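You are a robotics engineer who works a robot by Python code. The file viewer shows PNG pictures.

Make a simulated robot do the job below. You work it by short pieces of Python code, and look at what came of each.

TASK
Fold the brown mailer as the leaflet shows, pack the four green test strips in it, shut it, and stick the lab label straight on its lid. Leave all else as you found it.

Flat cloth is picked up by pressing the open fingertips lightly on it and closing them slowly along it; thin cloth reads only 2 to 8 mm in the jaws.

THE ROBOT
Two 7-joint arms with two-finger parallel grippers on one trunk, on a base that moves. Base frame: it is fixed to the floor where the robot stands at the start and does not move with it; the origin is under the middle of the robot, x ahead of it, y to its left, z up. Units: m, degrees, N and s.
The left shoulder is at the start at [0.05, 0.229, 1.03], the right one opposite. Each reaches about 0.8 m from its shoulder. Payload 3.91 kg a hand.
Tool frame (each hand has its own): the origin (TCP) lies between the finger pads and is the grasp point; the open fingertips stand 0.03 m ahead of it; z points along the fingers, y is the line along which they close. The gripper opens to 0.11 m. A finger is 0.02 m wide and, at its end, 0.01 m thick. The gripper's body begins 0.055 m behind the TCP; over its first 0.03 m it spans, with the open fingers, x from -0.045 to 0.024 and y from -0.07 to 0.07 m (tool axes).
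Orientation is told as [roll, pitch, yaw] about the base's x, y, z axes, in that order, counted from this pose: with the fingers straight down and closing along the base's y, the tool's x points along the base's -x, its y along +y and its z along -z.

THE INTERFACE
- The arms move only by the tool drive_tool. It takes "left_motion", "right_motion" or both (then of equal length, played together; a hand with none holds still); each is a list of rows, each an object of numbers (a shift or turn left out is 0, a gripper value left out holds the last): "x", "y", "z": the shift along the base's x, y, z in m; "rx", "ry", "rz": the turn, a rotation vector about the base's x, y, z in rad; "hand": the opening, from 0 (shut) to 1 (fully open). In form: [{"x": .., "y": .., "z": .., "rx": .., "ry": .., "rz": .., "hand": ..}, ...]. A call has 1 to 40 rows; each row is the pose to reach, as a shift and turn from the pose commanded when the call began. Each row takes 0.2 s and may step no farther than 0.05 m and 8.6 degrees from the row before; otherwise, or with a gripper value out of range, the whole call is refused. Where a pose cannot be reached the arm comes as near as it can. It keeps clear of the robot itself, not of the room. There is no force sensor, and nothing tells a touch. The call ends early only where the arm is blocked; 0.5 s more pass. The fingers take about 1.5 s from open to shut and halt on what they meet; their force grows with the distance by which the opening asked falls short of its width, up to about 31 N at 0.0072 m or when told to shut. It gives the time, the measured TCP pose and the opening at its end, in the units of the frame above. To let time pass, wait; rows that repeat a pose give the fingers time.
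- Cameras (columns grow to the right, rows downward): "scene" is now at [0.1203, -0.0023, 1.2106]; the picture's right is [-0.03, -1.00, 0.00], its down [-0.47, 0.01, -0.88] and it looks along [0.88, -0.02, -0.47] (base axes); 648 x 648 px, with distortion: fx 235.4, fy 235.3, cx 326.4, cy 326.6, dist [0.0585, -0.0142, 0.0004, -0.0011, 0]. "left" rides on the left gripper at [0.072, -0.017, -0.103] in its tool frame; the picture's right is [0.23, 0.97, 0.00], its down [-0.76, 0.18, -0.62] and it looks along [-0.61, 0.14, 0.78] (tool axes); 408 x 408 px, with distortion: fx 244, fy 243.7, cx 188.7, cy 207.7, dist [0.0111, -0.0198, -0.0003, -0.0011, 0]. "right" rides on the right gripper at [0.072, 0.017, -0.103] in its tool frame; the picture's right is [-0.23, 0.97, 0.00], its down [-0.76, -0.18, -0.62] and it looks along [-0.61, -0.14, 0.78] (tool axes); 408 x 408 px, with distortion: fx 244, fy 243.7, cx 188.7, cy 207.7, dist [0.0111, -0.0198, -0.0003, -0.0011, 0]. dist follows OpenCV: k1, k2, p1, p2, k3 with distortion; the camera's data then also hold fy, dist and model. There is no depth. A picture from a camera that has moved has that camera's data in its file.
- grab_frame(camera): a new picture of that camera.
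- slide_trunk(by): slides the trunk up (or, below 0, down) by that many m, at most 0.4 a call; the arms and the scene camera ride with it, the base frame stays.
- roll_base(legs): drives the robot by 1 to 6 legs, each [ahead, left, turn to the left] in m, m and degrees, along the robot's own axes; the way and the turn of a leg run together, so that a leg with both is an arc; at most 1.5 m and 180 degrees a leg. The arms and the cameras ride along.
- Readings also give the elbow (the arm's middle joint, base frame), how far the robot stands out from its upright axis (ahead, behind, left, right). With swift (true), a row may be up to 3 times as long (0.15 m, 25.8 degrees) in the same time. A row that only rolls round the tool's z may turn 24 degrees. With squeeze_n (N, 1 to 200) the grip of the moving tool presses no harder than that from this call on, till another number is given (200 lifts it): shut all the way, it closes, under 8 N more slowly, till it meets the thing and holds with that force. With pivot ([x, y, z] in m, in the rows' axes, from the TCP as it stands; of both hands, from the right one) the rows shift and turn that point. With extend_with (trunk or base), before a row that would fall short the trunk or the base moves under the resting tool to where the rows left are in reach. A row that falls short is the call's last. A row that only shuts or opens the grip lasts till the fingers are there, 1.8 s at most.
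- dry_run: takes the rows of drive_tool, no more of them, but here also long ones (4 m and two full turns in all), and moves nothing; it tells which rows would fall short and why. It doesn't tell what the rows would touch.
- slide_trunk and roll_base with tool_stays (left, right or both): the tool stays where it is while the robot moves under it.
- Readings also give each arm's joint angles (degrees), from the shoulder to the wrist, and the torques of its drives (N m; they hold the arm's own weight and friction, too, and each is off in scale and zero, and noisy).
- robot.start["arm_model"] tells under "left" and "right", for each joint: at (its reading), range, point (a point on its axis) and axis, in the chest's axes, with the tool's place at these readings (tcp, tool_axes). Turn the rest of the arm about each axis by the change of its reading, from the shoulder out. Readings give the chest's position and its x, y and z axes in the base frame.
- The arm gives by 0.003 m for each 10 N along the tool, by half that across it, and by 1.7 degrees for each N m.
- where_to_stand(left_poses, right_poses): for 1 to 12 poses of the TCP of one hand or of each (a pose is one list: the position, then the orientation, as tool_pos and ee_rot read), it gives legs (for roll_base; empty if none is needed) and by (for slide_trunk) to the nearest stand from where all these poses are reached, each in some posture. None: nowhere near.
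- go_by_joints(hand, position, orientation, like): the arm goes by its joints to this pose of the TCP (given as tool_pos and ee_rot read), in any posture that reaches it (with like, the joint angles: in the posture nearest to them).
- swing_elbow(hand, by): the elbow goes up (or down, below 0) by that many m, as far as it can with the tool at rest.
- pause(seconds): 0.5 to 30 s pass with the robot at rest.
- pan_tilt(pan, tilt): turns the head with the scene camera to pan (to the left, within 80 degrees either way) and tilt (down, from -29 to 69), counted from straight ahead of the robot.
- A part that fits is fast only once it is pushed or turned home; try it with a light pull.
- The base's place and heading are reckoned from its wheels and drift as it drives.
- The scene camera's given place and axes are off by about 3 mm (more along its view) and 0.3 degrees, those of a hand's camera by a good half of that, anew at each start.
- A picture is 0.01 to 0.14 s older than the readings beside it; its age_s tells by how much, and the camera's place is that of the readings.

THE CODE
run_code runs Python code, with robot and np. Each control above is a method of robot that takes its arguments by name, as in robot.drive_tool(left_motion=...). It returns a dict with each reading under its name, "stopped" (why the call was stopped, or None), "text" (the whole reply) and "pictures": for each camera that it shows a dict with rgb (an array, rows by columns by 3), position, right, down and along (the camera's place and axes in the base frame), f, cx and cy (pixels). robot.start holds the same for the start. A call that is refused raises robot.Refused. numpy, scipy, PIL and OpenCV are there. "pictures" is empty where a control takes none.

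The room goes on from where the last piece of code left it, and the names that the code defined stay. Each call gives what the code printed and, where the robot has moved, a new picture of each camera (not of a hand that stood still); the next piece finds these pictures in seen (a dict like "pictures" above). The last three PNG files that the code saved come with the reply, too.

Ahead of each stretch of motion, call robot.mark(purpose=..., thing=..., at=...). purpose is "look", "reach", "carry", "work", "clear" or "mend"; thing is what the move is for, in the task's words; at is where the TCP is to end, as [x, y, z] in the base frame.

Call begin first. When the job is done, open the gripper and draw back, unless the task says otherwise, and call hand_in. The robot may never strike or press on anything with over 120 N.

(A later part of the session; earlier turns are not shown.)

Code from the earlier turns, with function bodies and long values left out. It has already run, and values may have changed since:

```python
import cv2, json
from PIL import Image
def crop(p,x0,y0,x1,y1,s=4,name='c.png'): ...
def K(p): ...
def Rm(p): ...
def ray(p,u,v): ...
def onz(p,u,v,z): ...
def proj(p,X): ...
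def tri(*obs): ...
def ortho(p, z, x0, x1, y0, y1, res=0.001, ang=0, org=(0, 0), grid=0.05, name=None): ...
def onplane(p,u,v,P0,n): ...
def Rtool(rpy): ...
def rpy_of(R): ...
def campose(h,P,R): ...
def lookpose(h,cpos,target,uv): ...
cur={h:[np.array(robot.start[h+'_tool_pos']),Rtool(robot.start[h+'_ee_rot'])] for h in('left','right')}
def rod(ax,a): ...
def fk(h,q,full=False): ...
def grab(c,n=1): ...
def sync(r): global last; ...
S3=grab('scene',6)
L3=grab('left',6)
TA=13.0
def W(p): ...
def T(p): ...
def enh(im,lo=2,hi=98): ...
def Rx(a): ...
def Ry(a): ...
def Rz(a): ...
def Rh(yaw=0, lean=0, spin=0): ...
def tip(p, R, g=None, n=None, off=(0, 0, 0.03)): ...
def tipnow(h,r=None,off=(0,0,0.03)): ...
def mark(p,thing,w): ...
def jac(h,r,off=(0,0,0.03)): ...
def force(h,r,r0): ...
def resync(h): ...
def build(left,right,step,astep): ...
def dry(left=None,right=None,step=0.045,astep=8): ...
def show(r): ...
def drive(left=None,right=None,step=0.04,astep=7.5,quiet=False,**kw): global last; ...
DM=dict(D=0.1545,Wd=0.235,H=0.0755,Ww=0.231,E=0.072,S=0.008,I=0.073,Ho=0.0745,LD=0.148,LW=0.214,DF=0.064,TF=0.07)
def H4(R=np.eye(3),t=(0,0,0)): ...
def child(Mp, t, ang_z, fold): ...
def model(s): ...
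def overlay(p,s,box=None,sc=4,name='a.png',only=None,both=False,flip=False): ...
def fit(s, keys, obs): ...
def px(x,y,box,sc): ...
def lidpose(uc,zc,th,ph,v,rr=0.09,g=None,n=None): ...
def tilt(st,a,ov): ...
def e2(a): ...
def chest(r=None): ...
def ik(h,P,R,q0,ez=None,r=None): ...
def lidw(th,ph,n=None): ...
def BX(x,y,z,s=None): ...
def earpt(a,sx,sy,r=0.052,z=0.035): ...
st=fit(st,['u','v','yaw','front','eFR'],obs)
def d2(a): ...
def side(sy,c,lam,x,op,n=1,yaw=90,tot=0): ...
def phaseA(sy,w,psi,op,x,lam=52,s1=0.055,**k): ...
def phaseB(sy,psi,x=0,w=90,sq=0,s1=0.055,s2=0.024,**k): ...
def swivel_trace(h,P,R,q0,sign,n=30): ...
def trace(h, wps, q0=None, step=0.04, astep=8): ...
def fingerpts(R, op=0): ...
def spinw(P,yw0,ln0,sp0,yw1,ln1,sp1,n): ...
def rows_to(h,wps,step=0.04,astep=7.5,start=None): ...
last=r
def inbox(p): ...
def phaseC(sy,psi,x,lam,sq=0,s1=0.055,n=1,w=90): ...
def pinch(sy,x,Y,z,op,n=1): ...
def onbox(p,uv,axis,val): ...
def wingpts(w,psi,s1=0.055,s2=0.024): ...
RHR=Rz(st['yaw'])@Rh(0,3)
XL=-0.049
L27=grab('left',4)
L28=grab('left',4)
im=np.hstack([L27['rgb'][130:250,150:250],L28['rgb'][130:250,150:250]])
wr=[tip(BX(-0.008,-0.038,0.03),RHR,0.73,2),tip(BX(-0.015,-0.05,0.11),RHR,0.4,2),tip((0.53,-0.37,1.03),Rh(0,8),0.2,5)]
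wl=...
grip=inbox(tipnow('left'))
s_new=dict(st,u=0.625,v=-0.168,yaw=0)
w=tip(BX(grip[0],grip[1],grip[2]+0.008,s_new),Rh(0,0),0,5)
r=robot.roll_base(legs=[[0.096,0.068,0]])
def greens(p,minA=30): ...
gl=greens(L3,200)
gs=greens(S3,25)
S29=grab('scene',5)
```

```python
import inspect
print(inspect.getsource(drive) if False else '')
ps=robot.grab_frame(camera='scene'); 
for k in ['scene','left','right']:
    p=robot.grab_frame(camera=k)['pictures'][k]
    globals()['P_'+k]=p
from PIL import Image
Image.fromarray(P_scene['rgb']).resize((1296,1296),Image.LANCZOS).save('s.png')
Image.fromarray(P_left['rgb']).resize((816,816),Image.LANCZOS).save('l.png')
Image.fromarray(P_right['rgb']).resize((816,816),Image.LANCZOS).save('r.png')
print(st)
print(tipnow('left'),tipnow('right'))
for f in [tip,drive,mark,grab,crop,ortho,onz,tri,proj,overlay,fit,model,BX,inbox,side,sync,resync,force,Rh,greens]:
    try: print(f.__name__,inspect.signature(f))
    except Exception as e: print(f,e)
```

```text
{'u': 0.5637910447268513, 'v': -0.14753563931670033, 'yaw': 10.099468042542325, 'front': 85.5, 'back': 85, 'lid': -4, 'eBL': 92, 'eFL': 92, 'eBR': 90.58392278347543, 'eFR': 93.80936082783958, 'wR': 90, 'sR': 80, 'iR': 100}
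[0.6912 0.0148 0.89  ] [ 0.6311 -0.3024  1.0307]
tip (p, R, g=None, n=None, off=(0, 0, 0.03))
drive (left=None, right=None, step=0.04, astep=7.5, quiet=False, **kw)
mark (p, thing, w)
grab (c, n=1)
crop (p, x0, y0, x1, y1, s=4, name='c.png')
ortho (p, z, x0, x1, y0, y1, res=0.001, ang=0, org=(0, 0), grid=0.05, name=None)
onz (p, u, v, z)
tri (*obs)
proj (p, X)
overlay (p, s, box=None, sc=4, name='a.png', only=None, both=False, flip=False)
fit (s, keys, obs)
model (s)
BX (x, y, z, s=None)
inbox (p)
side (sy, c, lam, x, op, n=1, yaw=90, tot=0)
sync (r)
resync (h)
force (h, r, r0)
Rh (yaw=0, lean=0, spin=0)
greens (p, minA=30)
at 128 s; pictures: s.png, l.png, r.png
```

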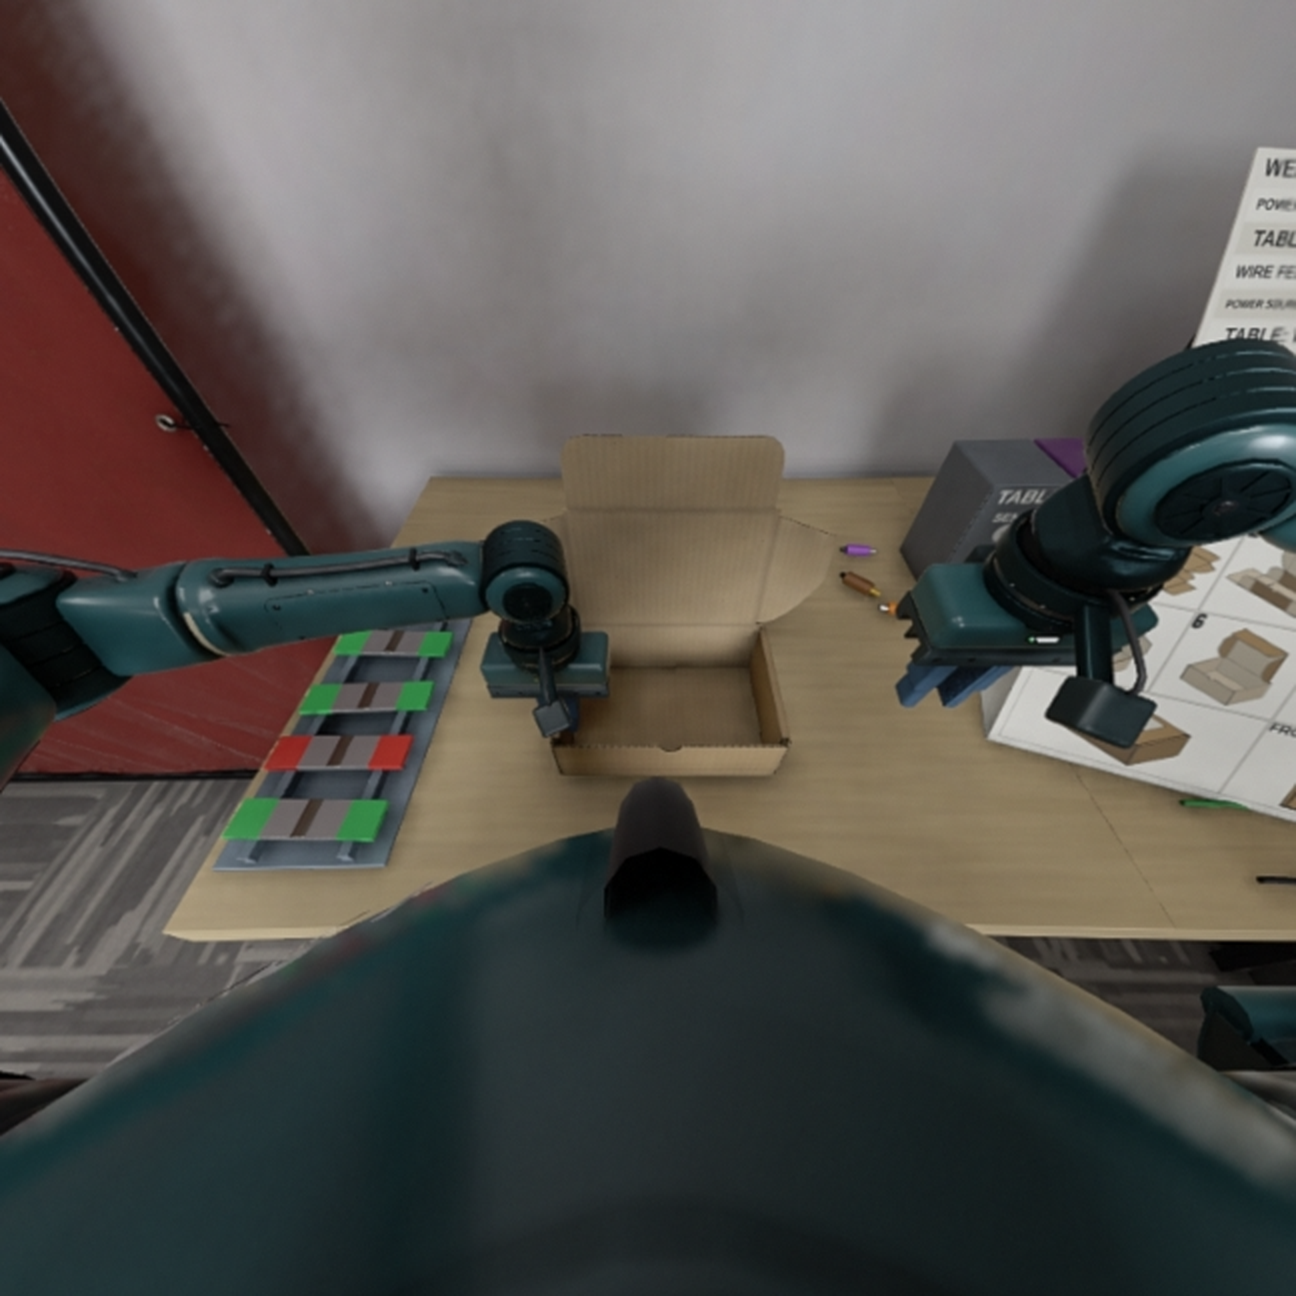

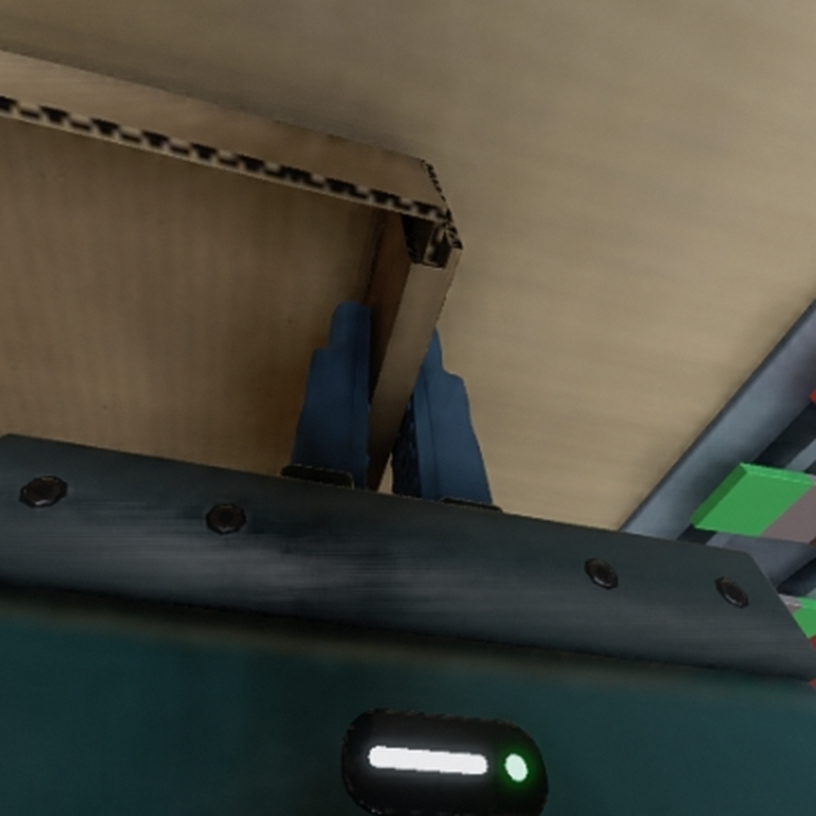

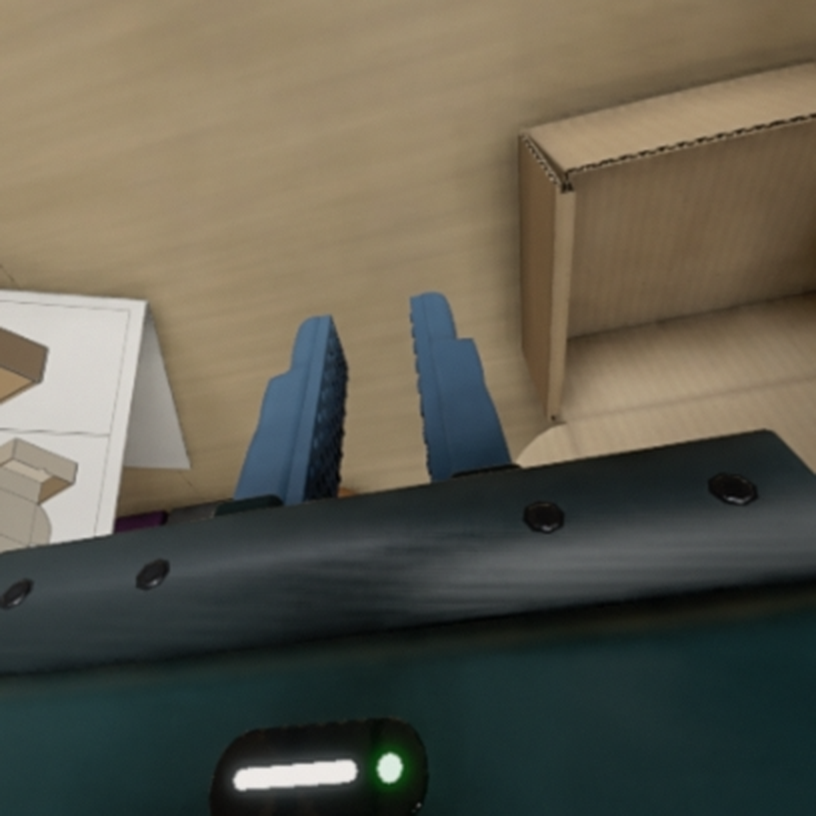

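```python
S=grab('scene',4)
print(type(S), S.keys() if isinstance(S,dict) else '')
print(greens(S))
o=ortho(S,0.874,0.50,1.05,0.12,0.40,res=0.0005,ang=TA,name='o.png')
st.update(u=0.724,v=-0.100,yaw=0,wL=90,sL=85,iL=95,wR=90,sR=85,iR=95)
m=model(st); print({k:np.round(v,3).tolist() for k,v in m.items()} if isinstance(m,dict) else m)
print(DM)
print(cur, type(last))
overlay(S,st,(230,200,440,410),5,'a.png')
```

```text
<class 'dict'> dict_keys(['position', 'right', 'down', 'along', 'f', 'cx', 'cy', 'fy', 'dist', 'model', 'age_s', 'rgb'])
[(array([175.5532, 320.9645]), np.int32(141)), (array([217.9538, 321.9538]), np.int32(173)), (array([207.7111, 347.6089]), np.int32(225)), (array([159.6456, 349.6553]), np.int32(206)), (array([125.0583, 408.7282]), np.int32(309)), (array([181.6164, 409.9693]), np.int32(391))]
Traceback (most recent call last):
  File "code75", line 7, in <module>
    m=model(st); print({k:np.round(v,3).tolist() for k,v in m.items()} if isinstance(m,dict) else m)
                          ~~~~~~~~^^^^^
ValueError: setting an array element with a sequence. The requested array has an inhomogeneous shape after 2 dimensions. The detected shape was (2, 4) + inhomogeneous part.
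at 128 s; pictures: o.png
```

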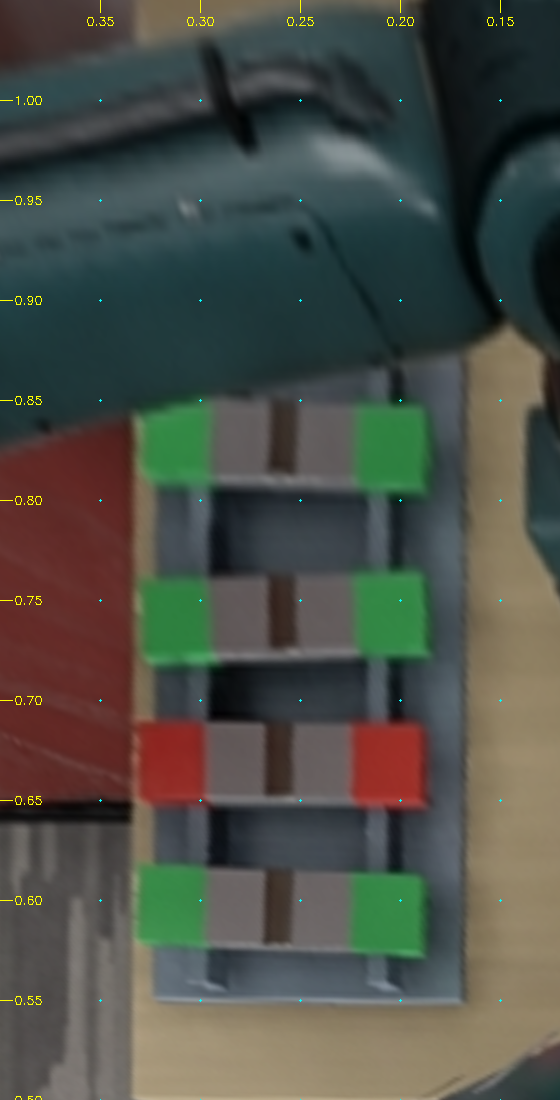

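```python
m=model(st)
for k,v in m.items(): print(k,[np.round(np.array(x,dtype=float),3).tolist() if not isinstance(x,(tuple,list)) or np.ndim(x[0])==0 else [np.round(y,3).tolist() for y in x] for x in v] )
print(DM)
print(cur, type(last))
overlay(S,st,(230,200,440,410),5,'a.png')
```

```text
base [[[1.0, 0.0, 0.0, 0.724], [0.0, 1.0, 0.0, -0.1], [0.0, 0.0, 1.0, 0.852], [0.0, 0.0, 0.0, 1.0]], [[0.647, -0.218, 0.852], [0.801, -0.218, 0.852], [0.801, 0.017, 0.852], [0.647, 0.017, 0.852]]]
front [[[-0.078, -0.0, 0.997, 0.647], [0.0, -1.0, -0.0, -0.1], [0.997, 0.0, 0.078, 0.852], [0.0, 0.0, 0.0, 1.0]], [[0.647, 0.016, 0.852], [0.641, 0.016, 0.928], [0.641, -0.089, 0.928], [0.642, -0.1, 0.918], [0.641, -0.111, 0.928], [0.641, -0.216, 0.928], [0.647, -0.216, 0.852]]]
back [[[0.087, 0.0, -0.996, 0.801], [0.0, 1.0, 0.0, -0.1], [0.996, 0.0, 0.087, 0.852], [0.0, 0.0, 0.0, 1.0]], [[0.801, -0.216, 0.852], [0.808, -0.216, 0.928], [0.808, 0.015, 0.928], [0.801, 0.015, 0.852]]]
eFL [[[0.996, -0.078, -0.035, 0.647], [-0.035, -0.0, -0.999, 0.016], [0.078, 0.997, -0.003, 0.852], [0.0, 0.0, 0.0, 1.0]], [[0.647, 0.016, 0.854], [0.718, 0.013, 0.86], [0.714, 0.013, 0.914], [0.689, 0.014, 0.926], [0.641, 0.015, 0.926]]]
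eFR [[[0.995, 0.078, -0.066, 0.647], [0.066, -0.0, 0.998, -0.216], [0.078, -0.997, -0.005, 0.852], [0.0, 0.0, 0.0, 1.0]], [[0.647, -0.216, 0.854], [0.718, -0.211, 0.86], [0.714, -0.211, 0.914], [0.689, -0.212, 0.926], [0.641, -0.216, 0.926]]]
eBL [[[-0.996, -0.087, 0.035, 0.801], [-0.035, 0.0, -0.999, 0.015], [0.087, -0.996, -0.003, 0.852], [0.0, 0.0, 0.0, 1.0]], [[0.801, 0.015, 0.854], [0.73, 0.013, 0.861], [0.734, 0.013, 0.915], [0.76, 0.014, 0.926], [0.808, 0.015, 0.926]]]
eBR [[[-0.996, 0.087, 0.01, 0.801], [0.01, 0.0, 1.0, -0.216], [0.087, 0.996, -0.001, 0.852], [0.0, 0.0, 0.0, 1.0]], [[0.801, -0.216, 0.854], [0.73, -0.215, 0.861], [0.734, -0.215, 0.915], [0.759, -0.215, 0.926], [0.808, -0.215, 0.926]]]
wL [[[0.0, -1.0, -0.0, 0.724], [0.0, 0.0, -1.0, 0.017], [1.0, 0.0, 0.0, 0.852], [0.0, 0.0, 0.0, 1.0]], [[0.801, 0.017, 0.852], [0.801, 0.017, 0.928], [0.647, 0.018, 0.928], [0.647, 0.018, 0.852]]]
sL [[[-0.0, -1.0, -0.0, 0.724], [-0.996, 0.0, -0.087, 0.018], [0.087, 0.0, -0.996, 0.928], [0.0, 0.0, 0.0, 1.0]], [[0.798, 0.017, 0.928], [0.798, 0.011, 0.929], [0.65, 0.011, 0.929], [0.65, 0.018, 0.928]]]
iL [[[-0.0, -1.0, 0.0, 0.724], [-0.0, 0.0, 1.0, 0.011], [-1.0, 0.0, -0.0, 0.929], [0.0, 0.0, 0.0, 1.0]], [[0.798, 0.011, 0.929], [0.796, 0.011, 0.855], [0.652, 0.011, 0.855], [0.65, 0.011, 0.929]]]
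wR [[[0.0, 1.0, -0.0, 0.724], [-0.0, 0.0, 1.0, -0.218], [1.0, 0.0, 0.0, 0.852], [0.0, 0.0, 0.0, 1.0]], [[0.647, -0.218, 0.852], [0.647, -0.218, 0.928], [0.801, -0.218, 0.928], [0.801, -0.217, 0.852]]]
sR [[[-0.0, 1.0, -0.0, 0.724], [0.996, 0.0, 0.087, -0.218], [0.087, 0.0, -0.996, 0.928], [0.0, 0.0, 0.0, 1.0]], [[0.65, -0.218, 0.928], [0.65, -0.211, 0.929], [0.798, -0.211, 0.929], [0.798, -0.218, 0.928]]]
iR [[[-0.0, 1.0, 0.0, 0.724], [0.0, 0.0, -1.0, -0.211], [-1.0, 0.0, -0.0, 0.929], [0.0, 0.0, 0.0, 1.0]], [[0.65, -0.211, 0.929], [0.652, -0.211, 0.855], [0.796, -0.211, 0.855], [0.798, -0.211, 0.929]]]
lid [[[0.156, 0.0, -0.988, 0.808], [0.0, 1.0, 0.0, -0.1], [0.988, 0.0, 0.156, 0.928], [0.0, 0.0, 0.0, 1.0]], [[0.808, -0.207, 0.928], [0.831, -0.207, 1.074], [0.831, 0.007, 1.074], [0.808, 0.007, 0.928]]]
tuck [[[0.156, 0.0, -0.988, 0.831], [0.0, 1.0, 0.0, -0.1], [0.988, 0.0, 0.156, 1.074], [0.0, 0.0, 0.0, 1.0]], [[0.831, -0.204, 1.074], [0.839, -0.201, 1.123], [0.841, -0.193, 1.138], [0.842, -0.18, 1.143], [0.842, -0.02, 1.143], [0.841, -0.007, 1.138], [0.839, 0.001, 1.123], [0.831, 0.004, 1.074]]]
dL [[[0.0, -0.156, -0.988, 0.808], [1.0, 0.0, 0.0, 0.007], [0.0, -0.988, 0.156, 0.928], [0.0, 0.0, 0.0, 1.0]], [[0.808, 0.007, 0.93], [0.809, 0.025, 0.936], [0.812, 0.047, 0.956], [0.818, 0.071, 0.99], [0.827, 0.071, 1.05], [0.831, 0.007, 1.071]]]
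dR [[[0.0, 0.156, -0.988, 0.808], [-1.0, 0.0, 0.0, -0.207], [0.0, 0.988, 0.156, 0.928], [0.0, 0.0, 0.0, 1.0]], [[0.808, -0.207, 0.93], [0.809, -0.225, 0.936], [0.812, -0.247, 0.956], [0.818, -0.271, 0.99], [0.827, -0.271, 1.05], [0.831, -0.207, 1.071]]]
{'D': 0.1545, 'Wd': 0.235, 'H': 0.0755, 'Ww': 0.231, 'E': 0.072, 'S': 0.0069, 'I': 0.0734, 'Ho': 0.0757, 'LD': 0.148, 'LW': 0.214, 'DF': 0.064, 'TF': 0.07}
{'left': [array([0.6701, 0.1699, 0.92  ]), array([[-0.9744, -0.225 ,  0.0017],
       [-0.225 ,  0.9744,  0.0004],
       [-0.0017, -0.    , -1.    ]])], 'right': [array([ 0.6788, -0.1537,  1.0604]), array([[-0.965 , -0.2237,  0.1366],
       [-0.221 ,  0.9746,  0.0349],
       [-0.1409,  0.0035, -0.99  ]])]} <class 'dict'>
at 128 s; pictures: a.png
```

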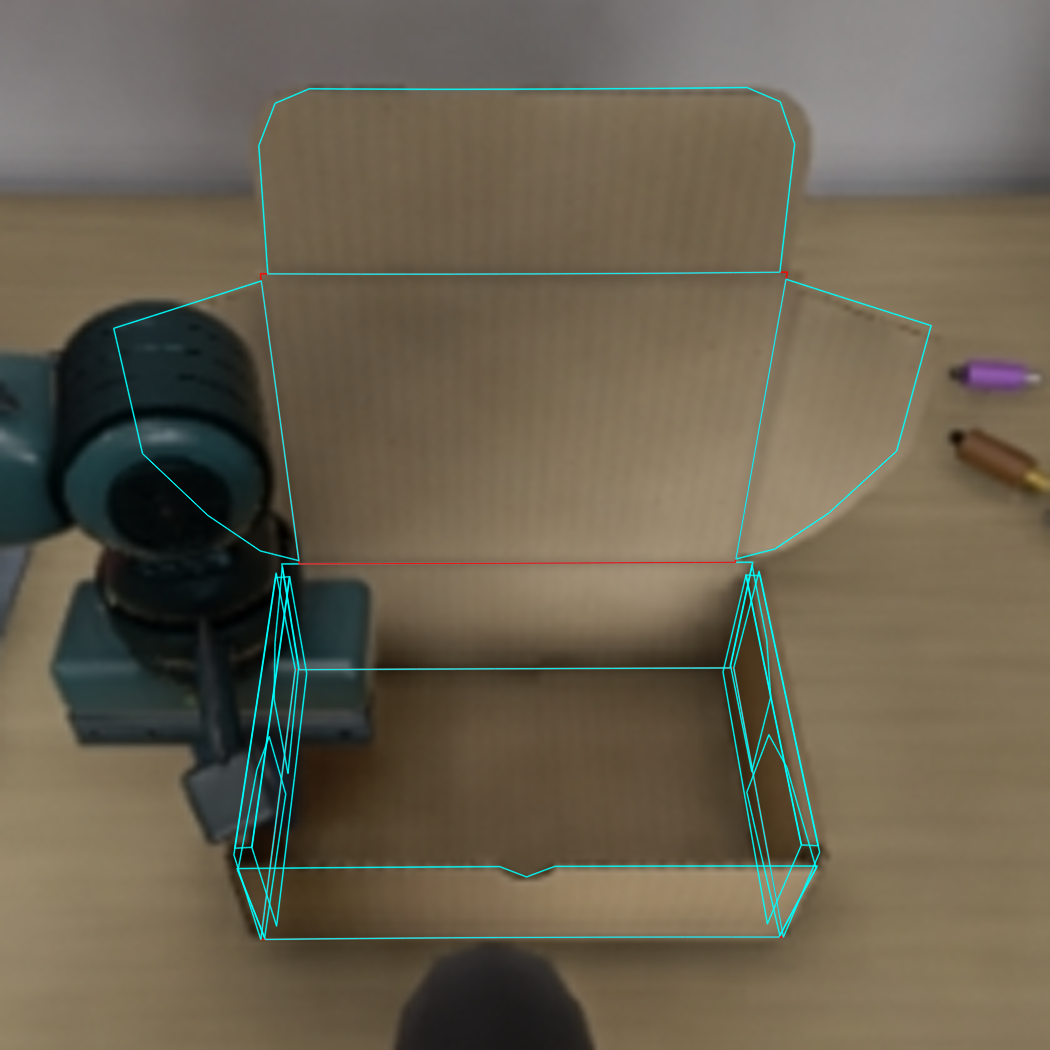

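```python
G=lambda m: m/0.11
R0=Rh(0,0)
w1=tip((0.691,0.015,0.8845),R0)
mark('carry','brown mailer',w1)
r=drive(left=[w1,(None,None,G(0.034),1)])
wh=tip((0.597,0.261,0.900),Rh(-92,0),G(0.062))
mark('reach','green test strip',wh)
r=drive(left=[tip((0.689,0.015,0.945),R0,G(0.036)),tip((0.675,0.05,0.96),Rh(-15,0),G(0.042)),tip((0.61,0.225,0.945),Rh(-78,0),G(0.062)),wh])
print(r['text'][:900])
```

```text
t 129.3 stopped None
  left tip [0.6892 0.0146 0.8857] cmd [0.691  0.015  0.8845] open 0.0338 q [71.8, 34.1, -87.0, 112.4, 73.1, -89.0, 78.3] tau [11.81, 1.03, 5.36, 1.55, -0.14, 0.02, 0.07]
  right tip [ 0.6311 -0.3024  1.0308] cmd [ 0.6311 -0.3024  1.0307] open 0.0221 q [94.0, 65.1, -82.5, 138.5, 91.9, -93.6, 73.1] tau [7.97, -0.88, 4.76, -0.59, 0.01, -0.24, -0.24]
t 132.8 stopped None
  left tip [0.5947 0.2602 0.9008] cmd [0.597 0.261 0.9  ] open 0.0617 q [67.3, 88.7, -85.8, 133.4, 76.7, -77.0, -45.7] tau [5.38, 4.57, 4.37, 1.24, -0.21, 0.03, 0.08]
  right tip [ 0.6312 -0.3024  1.0307] cmd [ 0.6311 -0.3024  1.0307] open 0.0221 q [93.8, 65.2, -82.6, 138.6, 91.6, -93.5, 73.1] tau [8.03, -1.3, 4.67, -0.48, -0.03, -0.24, -0.23]
time: 132.8
left_tool_pos: [0.5209, 0.3873, 0.9308]
left_ee_rot: [0.1, 0.0, -79.1]
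left_opening: 0.0617
left_joint angles: [67.3, 88.7, -85.8, 133.4, 76.7, -77.0, -45.7]
left_joint torques: [5.38, 4.57, 4.37, 1.24, -0.21, 0.03, 0.08]
left_elbow: [0.2688, 0.5309, 1.1918]
right_tool_pos: [0.679, -0.1537, 1.0604]
right_ee_rot: [0.2, -8.1, 12.9]
right_opening: 0.0221
right_joint angles: [93.8, 65.2, -82.6, 138.6, 91.6, -93.5, 73.1]
right_joint torques: [8.03, -1.3, 4.67, -0.48, -0.03, -0.24, -0.23]
right_elbow: [0.6142, -0.4571, 1.2152]
left joints allow a turn about the tool's z of: [120.0, -210.0]
trunk travel left (down, up): [-0.42, 0.083]
robot x, y, heading: [0.3145, -0.0118, 12.3]
stands out: [0.362, 0.295, 0.601, 0.561]
chest position: [0.3124, -0.0099, 1.2006]
chest axes: [[0.9754, 0.2206, -0.0001], [-0.2206, 0.9754, 0.0001], [0.0001, -0.0001, 1.0]]
head pan, tilt: [-0.1, 49.9]
at 133 s; pictures: scene, left
```

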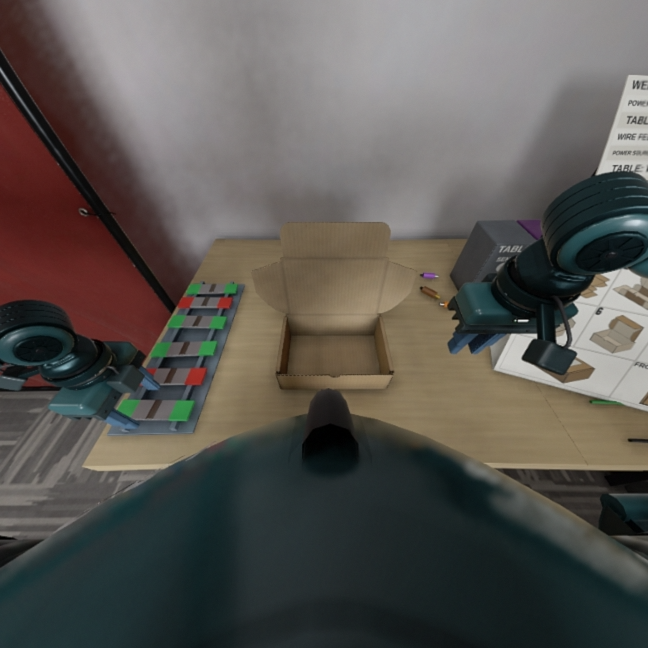

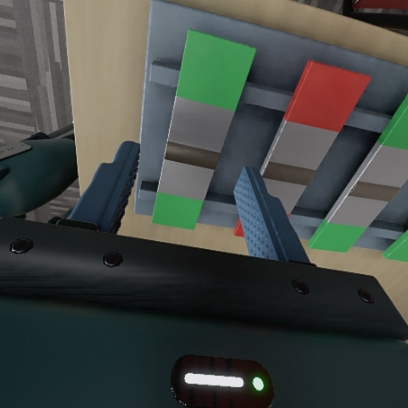

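```python
S=grab('scene',4); L=grab('left',4)
ortho(S,0.874,0.53,1.03,0.15,0.37,res=0.0005,ang=TA,name='o.png')
ortho(L,0.874,0.53,0.80,0.15,0.37,res=0.0004,ang=TA,name='o2.png')
overlay(S,st,(230,200,440,410),5,'a.png')
print(greens(S))
```

```text
[(array([193.1158, 289.2632]), np.int32(95)), (array([230.8839, 288.625 ]), np.int32(112)), (array([176.0414, 321.1517]), np.int32(145)), (array([218.1685, 322.427 ]), np.int32(178)), (array([207.8649, 347.9775]), np.int32(222)), (array([160.0515, 349.8763]), np.int32(194)), (array([127.5901, 406.7523]), np.int32(222)), (array([182.0226, 410.402 ]), np.int32(398))]
at 133 s; pictures: o.png, o2.png, a.png
```

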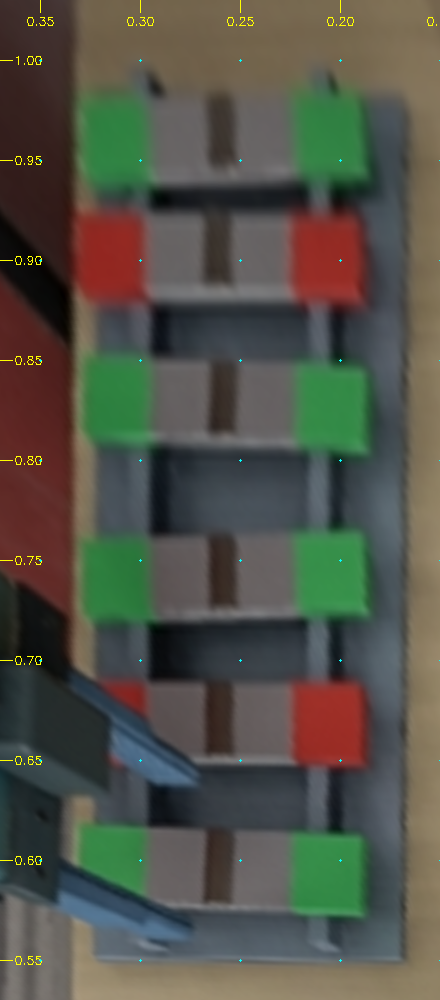

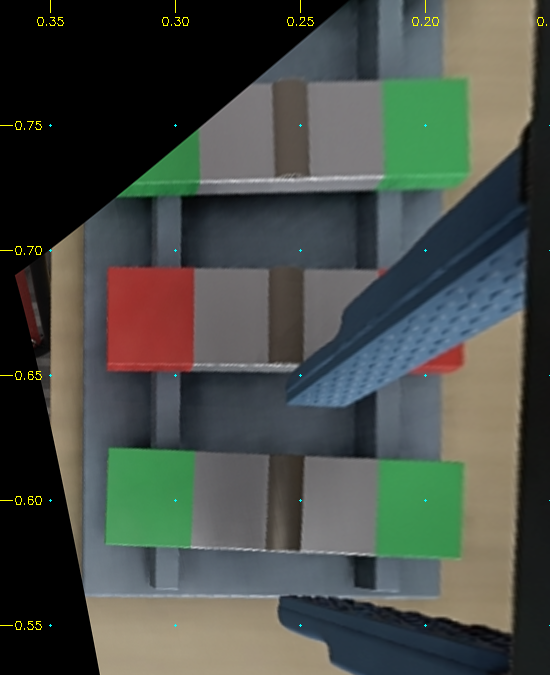

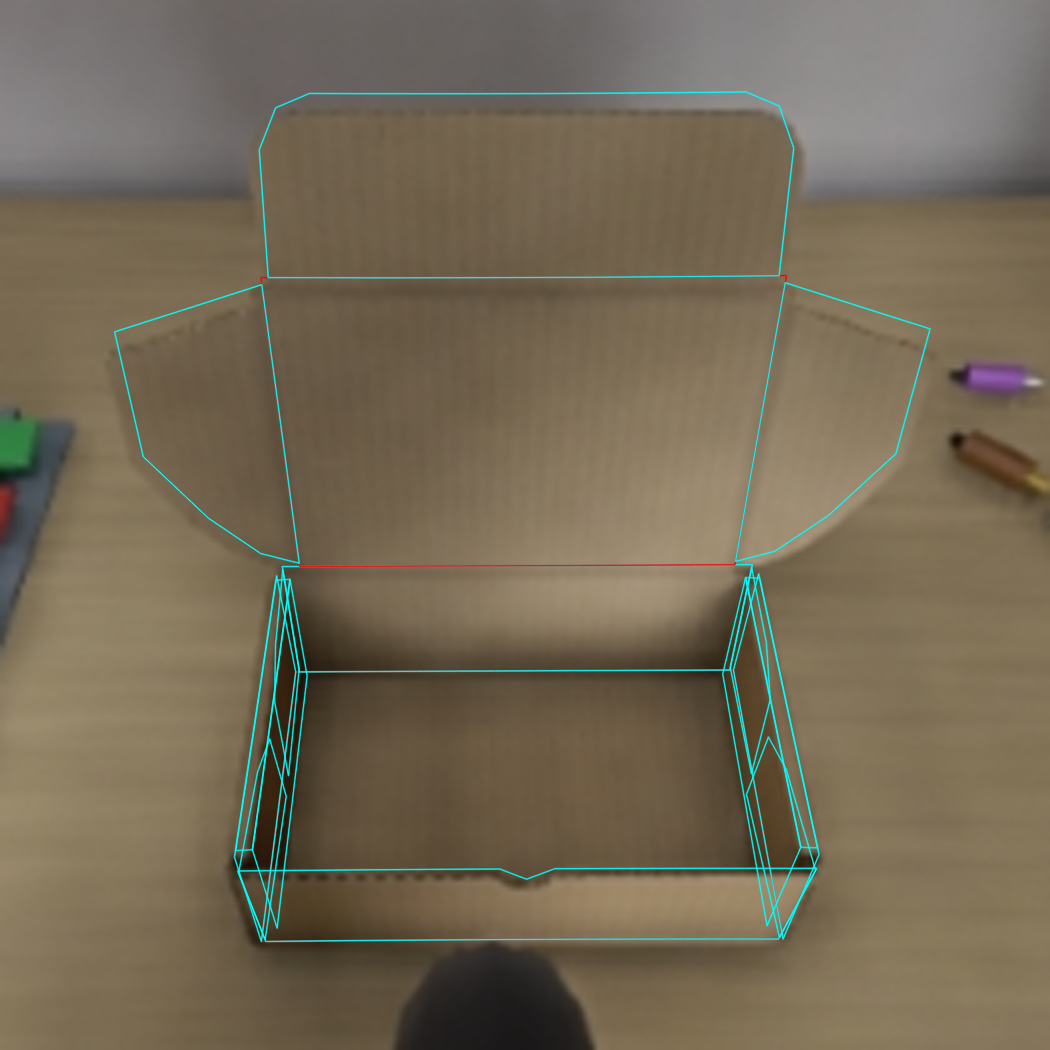

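```python
BOXU,BOXV=0.722,-0.100
def pick(u,v,R,z=0.867,thing='green test strip'):
    w=tip((u,v,z),R); mark('reach',thing,w)
    r=drive(left=[w,(None,None,0.0,1)],quiet=True)
    op=r['left_opening']; print('grip',op,np.round(tipnow('left'),4))
    return op
def carry(u,v,R,k,via=()):
    Rp=Rh(-90,0)
    wp=tip((BOXU,BOXV,0.8547+0.0056*k),Rp); mark('carry','green test strip',wp)
    path=[tip((u,v,0.90),R)]+list(via)+[tip((BOXU,0.12,0.952),Rp),tip((BOXU,-0.07,0.952),Rp),tip((BOXU,BOXV,0.925),Rp),tip((BOXU,BOXV,0.875+0.0056*k),Rp),wp]
    r=drive(left=path,quiet=True); print('placed',r['left_opening'],np.round(tipnow('left'),4),r['stopped'])
    return r
op=pick(0.600,0.258,Rh(-92,0))
assert 0.03<op<0.043
r=carry(0.600,0.258,Rh(-92,0),0,via=[tip((0.63,0.225,0.94),Rh(-91,0))])
```

```text
grip 0.0375 [0.5961 0.2562 0.8669]
placed 0.0375 [ 0.7195 -0.0997  0.8549] None
at 138 s; pictures: scene, left
```

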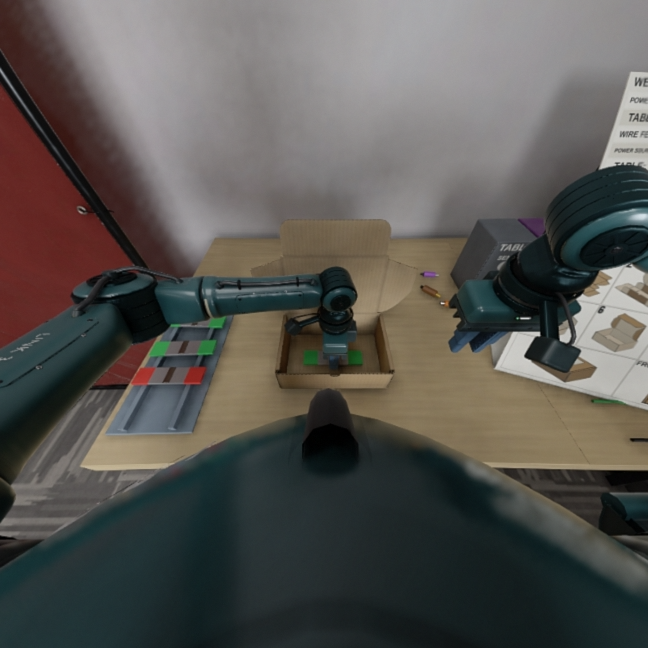

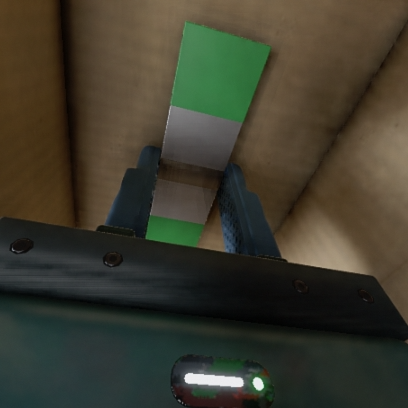

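```python
Rp=Rh(-90,0)
def fetch(u,v,R,op=0.060,z=0.897,via=()):
    wh=tip((u,v,z),R,G(op)); mark('reach','green test strip',wh)
    r=drive(left=[(None,None,G(0.052),1),tip((BOXU,BOXV,0.935),Rp,G(0.054)),tip((BOXU,-0.06,0.95),Rp,G(op)),tip((BOXU,0.12,0.948),Rp)]+list(via)+[wh],quiet=True)
    print('hover',np.round(tipnow('left'),4),r['stopped'])
    return r
R2=Rh(-89,0)
# release, go to strip 2 and down in one flow
w=tip((0.748,0.257,0.867),R2); mark('reach','green test strip',w)
r=drive(left=[(None,None,G(0.052),1),tip((BOXU,BOXV,0.935),Rp,G(0.054)),tip((BOXU,-0.06,0.95),Rp,G(0.06)),tip((BOXU,0.12,0.948),Rp),tip((0.745,0.24,0.92),R2),tip((0.748,0.257,0.892),R2),w,(None,None,0.0,1)],quiet=True)
print(r['left_opening'],tipnow('left'))
assert 0.03<r['left_opening']<0.043
r=carry(0.748,0.257,R2,1,via=[tip((0.74,0.225,0.94),Rp)])
r=fetch(0.833,0.257,Rh(-91.5,0),via=[tip((0.80,0.22,0.93),Rp)])
```

```text
0.0375 [0.7471 0.2534 0.8674]
placed 0.0376 [ 0.7187 -0.1013  0.8607] None
hover [0.8308 0.2547 0.8972] None
at 151 s; pictures: scene, left
```

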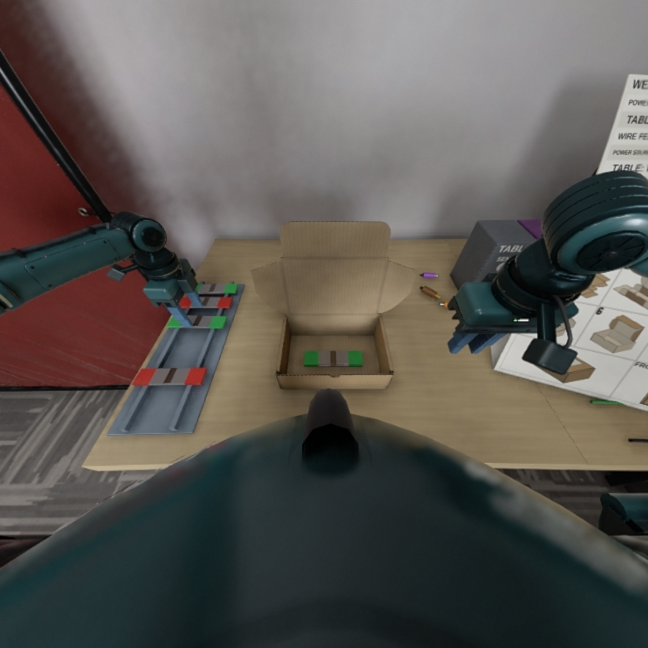

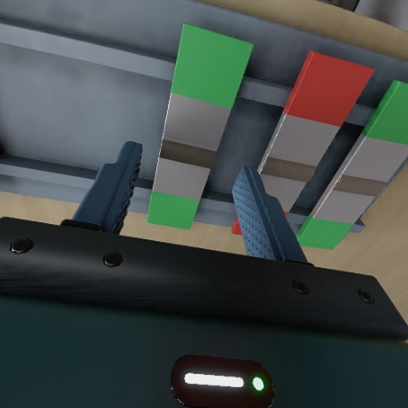

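```python
L=grab('left',4)
ortho(L,0.8755,0.79,1.02,0.15,0.37,res=0.0003,ang=TA,name='o2.png',grid=0.02)
for lean in (0,6,10,14):
    print(lean); 
    try: dry(left=[tip((0.966,0.257,0.90),Rh(-90,0) if lean==0 else Ry(-lean)@Rh(-90,0)),tip((0.966,0.257,0.865),Ry(-lean)@Rh(-90,0))])
    except Exception as e: print(e)
print(np.round(Ry(-10)@Rh(-90,0),3))
```

```text
0
4 left hand would fall short: row 3, 4 (row 3: the arm is stretched; short by 0.015 m and 0.0 degrees; no clear posture reaches the last pose from here; it does with the base 0.1 m ahead and 0.0 to the left; it does with the tool turned by [25.0, -16.0, 0.0] degrees about the base axes; with extend_with the robot looks for a place from which the rows are in reach)
6
4 every row is in reach
10
4 every row is in reach
14
4 every row is in reach
[[-0.     0.985  0.174]
 [ 1.     0.     0.   ]
 [-0.     0.174 -0.985]]
at 151 s; pictures: scene, o2.png
```

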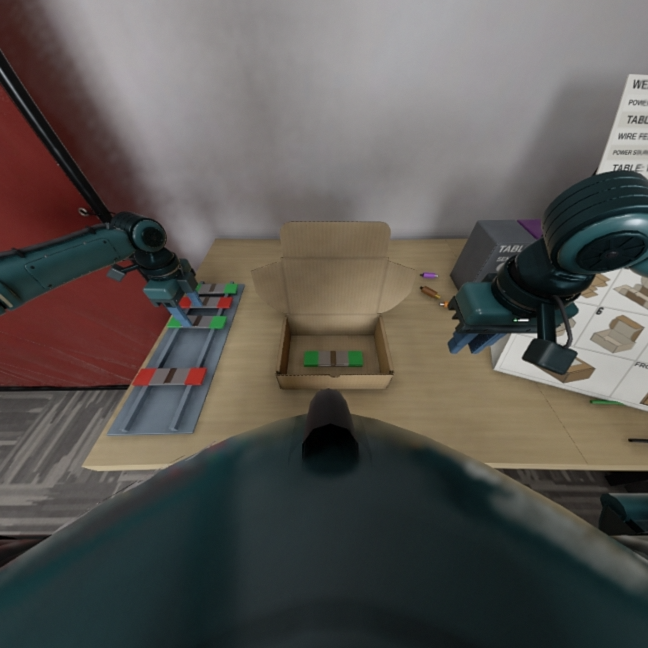

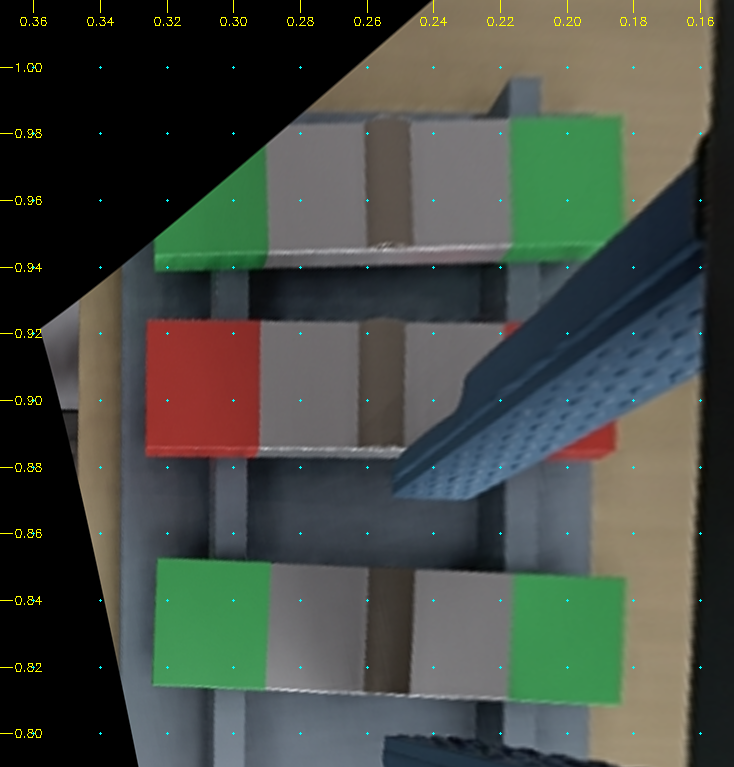

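```python
R3=Rh(-92.3,0)
op=pick(0.833,0.256,R3)
assert 0.03<op<0.043
r=carry(0.833,0.256,R3,2,via=[tip((0.79,0.235,0.94),Rp)])
R4=Ry(-6)@Rh(-88.7,0)
r=fetch(0.964,0.257,R4,op=0.051,z=0.888,via=[tip((0.80,0.215,0.94),Rp),tip((0.94,0.253,0.91),Ry(-7)@Rh(-89,0))])
```

```text
grip 0.0374 [0.8295 0.254  0.8669]
placed 0.0374 [ 0.7198 -0.1018  0.8683] None
hover [0.9613 0.2558 0.8898] None
at 161 s; pictures: scene, left
```

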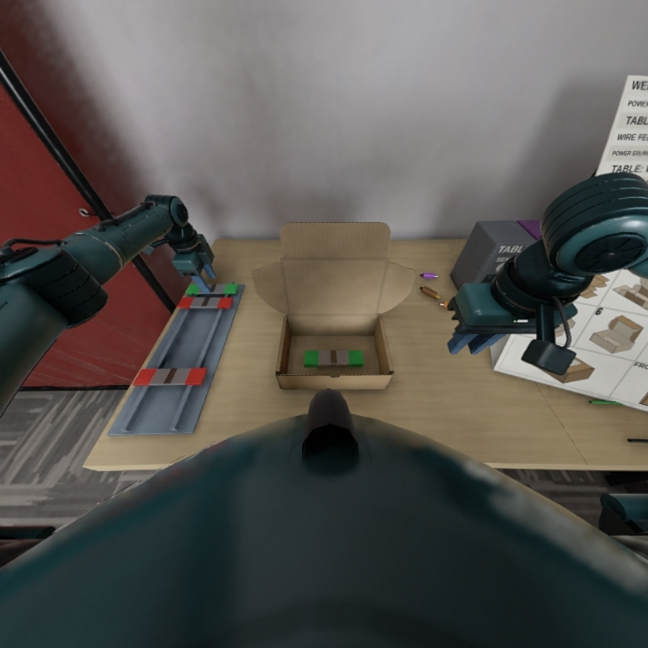

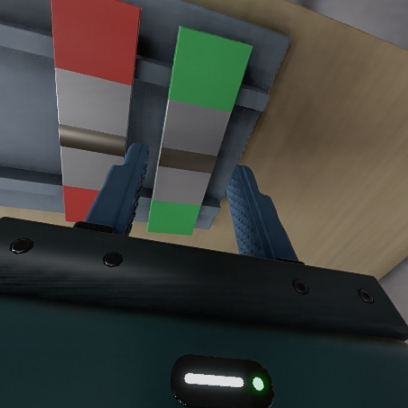

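```python
L=grab('left',4)
ortho(L,0.8755,0.87,1.02,0.15,0.37,res=0.0003,ang=TA,name='o2.png',grid=0.02)
print(tipnow('left'))
```

```text
[0.9613 0.2558 0.8898]
at 161 s; pictures: o2.png
```

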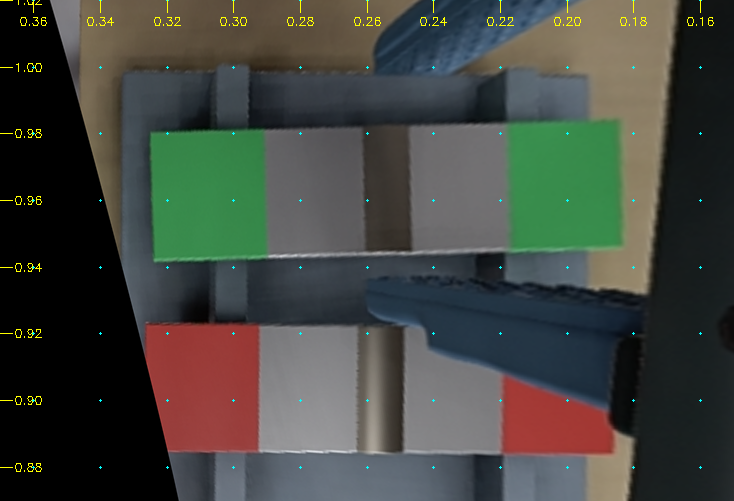

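```python
op=pick(0.9665,0.256,R4,z=0.8655)
assert 0.03<op<0.043
r=carry(0.9665,0.256,R4,3.5,via=[tip((0.93,0.25,0.925),Ry(-5)@Rp),tip((0.79,0.225,0.945),Rp)])
```

```text
grip 0.0377 [0.9635 0.2557 0.8666]
placed 0.0377 [ 0.7188 -0.0996  0.8761] None
at 167 s; pictures: scene, left
```

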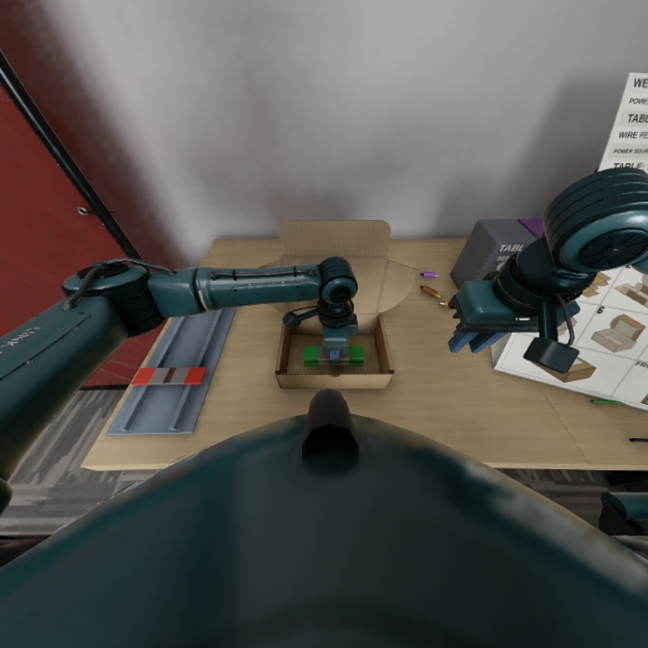

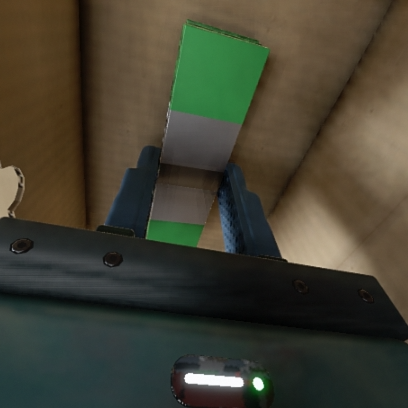

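```python
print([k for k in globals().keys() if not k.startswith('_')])
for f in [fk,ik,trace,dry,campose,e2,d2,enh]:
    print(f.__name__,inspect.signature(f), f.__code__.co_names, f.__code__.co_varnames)
print(robot.start['arm_model']['right'])
S=grab('scene',4); Rr=grab('right',4)
crop(S,420,60,648,450,4,'c.png')
```

```text
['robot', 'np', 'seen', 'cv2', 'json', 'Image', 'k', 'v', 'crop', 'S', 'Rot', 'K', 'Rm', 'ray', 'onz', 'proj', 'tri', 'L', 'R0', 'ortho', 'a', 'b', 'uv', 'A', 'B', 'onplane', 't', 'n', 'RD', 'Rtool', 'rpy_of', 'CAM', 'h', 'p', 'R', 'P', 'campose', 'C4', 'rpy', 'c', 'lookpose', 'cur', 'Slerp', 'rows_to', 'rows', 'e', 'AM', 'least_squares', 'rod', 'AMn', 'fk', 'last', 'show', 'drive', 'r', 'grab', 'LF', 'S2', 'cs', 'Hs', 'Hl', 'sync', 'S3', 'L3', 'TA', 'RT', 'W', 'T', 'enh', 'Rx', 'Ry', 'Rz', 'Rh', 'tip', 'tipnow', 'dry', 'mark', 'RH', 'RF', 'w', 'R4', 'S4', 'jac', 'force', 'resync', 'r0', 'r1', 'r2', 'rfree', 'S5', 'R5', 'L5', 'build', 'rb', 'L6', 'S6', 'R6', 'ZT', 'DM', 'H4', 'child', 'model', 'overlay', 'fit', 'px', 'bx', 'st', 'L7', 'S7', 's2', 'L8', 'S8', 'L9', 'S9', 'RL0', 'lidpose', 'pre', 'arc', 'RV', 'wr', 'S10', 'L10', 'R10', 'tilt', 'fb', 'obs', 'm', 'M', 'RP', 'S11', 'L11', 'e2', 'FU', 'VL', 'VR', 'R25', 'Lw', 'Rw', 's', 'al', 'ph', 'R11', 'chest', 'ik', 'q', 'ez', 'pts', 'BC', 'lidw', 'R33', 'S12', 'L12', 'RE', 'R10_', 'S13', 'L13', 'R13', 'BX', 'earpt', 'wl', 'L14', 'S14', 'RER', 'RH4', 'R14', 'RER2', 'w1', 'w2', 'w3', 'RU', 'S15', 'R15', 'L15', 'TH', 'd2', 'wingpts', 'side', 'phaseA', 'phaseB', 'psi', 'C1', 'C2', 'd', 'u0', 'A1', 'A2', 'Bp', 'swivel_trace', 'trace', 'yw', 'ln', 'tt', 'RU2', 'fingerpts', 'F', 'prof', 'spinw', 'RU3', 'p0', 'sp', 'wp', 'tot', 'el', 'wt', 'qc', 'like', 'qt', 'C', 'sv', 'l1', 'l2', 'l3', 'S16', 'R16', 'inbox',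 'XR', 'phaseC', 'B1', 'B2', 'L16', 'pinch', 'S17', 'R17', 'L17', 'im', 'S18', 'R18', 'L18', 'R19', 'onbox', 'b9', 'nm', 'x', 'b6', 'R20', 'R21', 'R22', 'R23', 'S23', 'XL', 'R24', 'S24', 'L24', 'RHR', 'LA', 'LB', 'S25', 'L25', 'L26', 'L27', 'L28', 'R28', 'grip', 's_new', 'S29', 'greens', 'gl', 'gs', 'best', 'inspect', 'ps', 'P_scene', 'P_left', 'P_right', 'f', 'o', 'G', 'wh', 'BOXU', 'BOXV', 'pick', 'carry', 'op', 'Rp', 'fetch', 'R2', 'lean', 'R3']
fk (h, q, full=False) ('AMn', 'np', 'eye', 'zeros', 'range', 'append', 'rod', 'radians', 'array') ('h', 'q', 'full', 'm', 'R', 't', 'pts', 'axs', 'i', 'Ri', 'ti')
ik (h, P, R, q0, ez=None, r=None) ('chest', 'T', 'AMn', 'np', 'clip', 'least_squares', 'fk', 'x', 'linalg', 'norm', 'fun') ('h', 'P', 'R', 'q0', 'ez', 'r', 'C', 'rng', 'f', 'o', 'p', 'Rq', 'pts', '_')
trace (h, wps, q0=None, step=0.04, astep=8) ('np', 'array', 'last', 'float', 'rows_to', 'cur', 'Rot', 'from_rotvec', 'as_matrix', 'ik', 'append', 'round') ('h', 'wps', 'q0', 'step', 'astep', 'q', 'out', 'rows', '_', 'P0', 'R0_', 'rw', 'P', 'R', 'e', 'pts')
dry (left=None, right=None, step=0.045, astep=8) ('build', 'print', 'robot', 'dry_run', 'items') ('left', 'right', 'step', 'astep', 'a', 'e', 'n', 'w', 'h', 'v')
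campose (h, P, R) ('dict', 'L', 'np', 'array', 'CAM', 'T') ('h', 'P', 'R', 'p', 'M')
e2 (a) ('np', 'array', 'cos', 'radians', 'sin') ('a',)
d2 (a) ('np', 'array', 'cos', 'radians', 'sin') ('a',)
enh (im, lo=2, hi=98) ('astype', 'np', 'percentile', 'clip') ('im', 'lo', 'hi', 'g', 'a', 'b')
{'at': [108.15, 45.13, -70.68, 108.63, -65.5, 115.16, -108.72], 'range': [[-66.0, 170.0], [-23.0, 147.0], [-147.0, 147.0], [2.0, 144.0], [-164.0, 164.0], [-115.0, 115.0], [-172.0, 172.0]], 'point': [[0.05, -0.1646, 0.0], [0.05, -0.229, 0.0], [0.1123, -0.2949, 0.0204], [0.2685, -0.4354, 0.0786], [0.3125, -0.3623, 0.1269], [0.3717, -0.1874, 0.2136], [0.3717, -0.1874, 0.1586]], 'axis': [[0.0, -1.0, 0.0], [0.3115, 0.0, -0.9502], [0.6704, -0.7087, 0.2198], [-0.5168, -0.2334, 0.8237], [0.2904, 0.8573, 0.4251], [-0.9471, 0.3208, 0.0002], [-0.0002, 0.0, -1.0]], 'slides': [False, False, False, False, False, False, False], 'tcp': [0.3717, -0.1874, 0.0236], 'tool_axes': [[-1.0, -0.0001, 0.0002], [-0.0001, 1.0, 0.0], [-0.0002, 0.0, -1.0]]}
at 167 s; pictures: c.png
```

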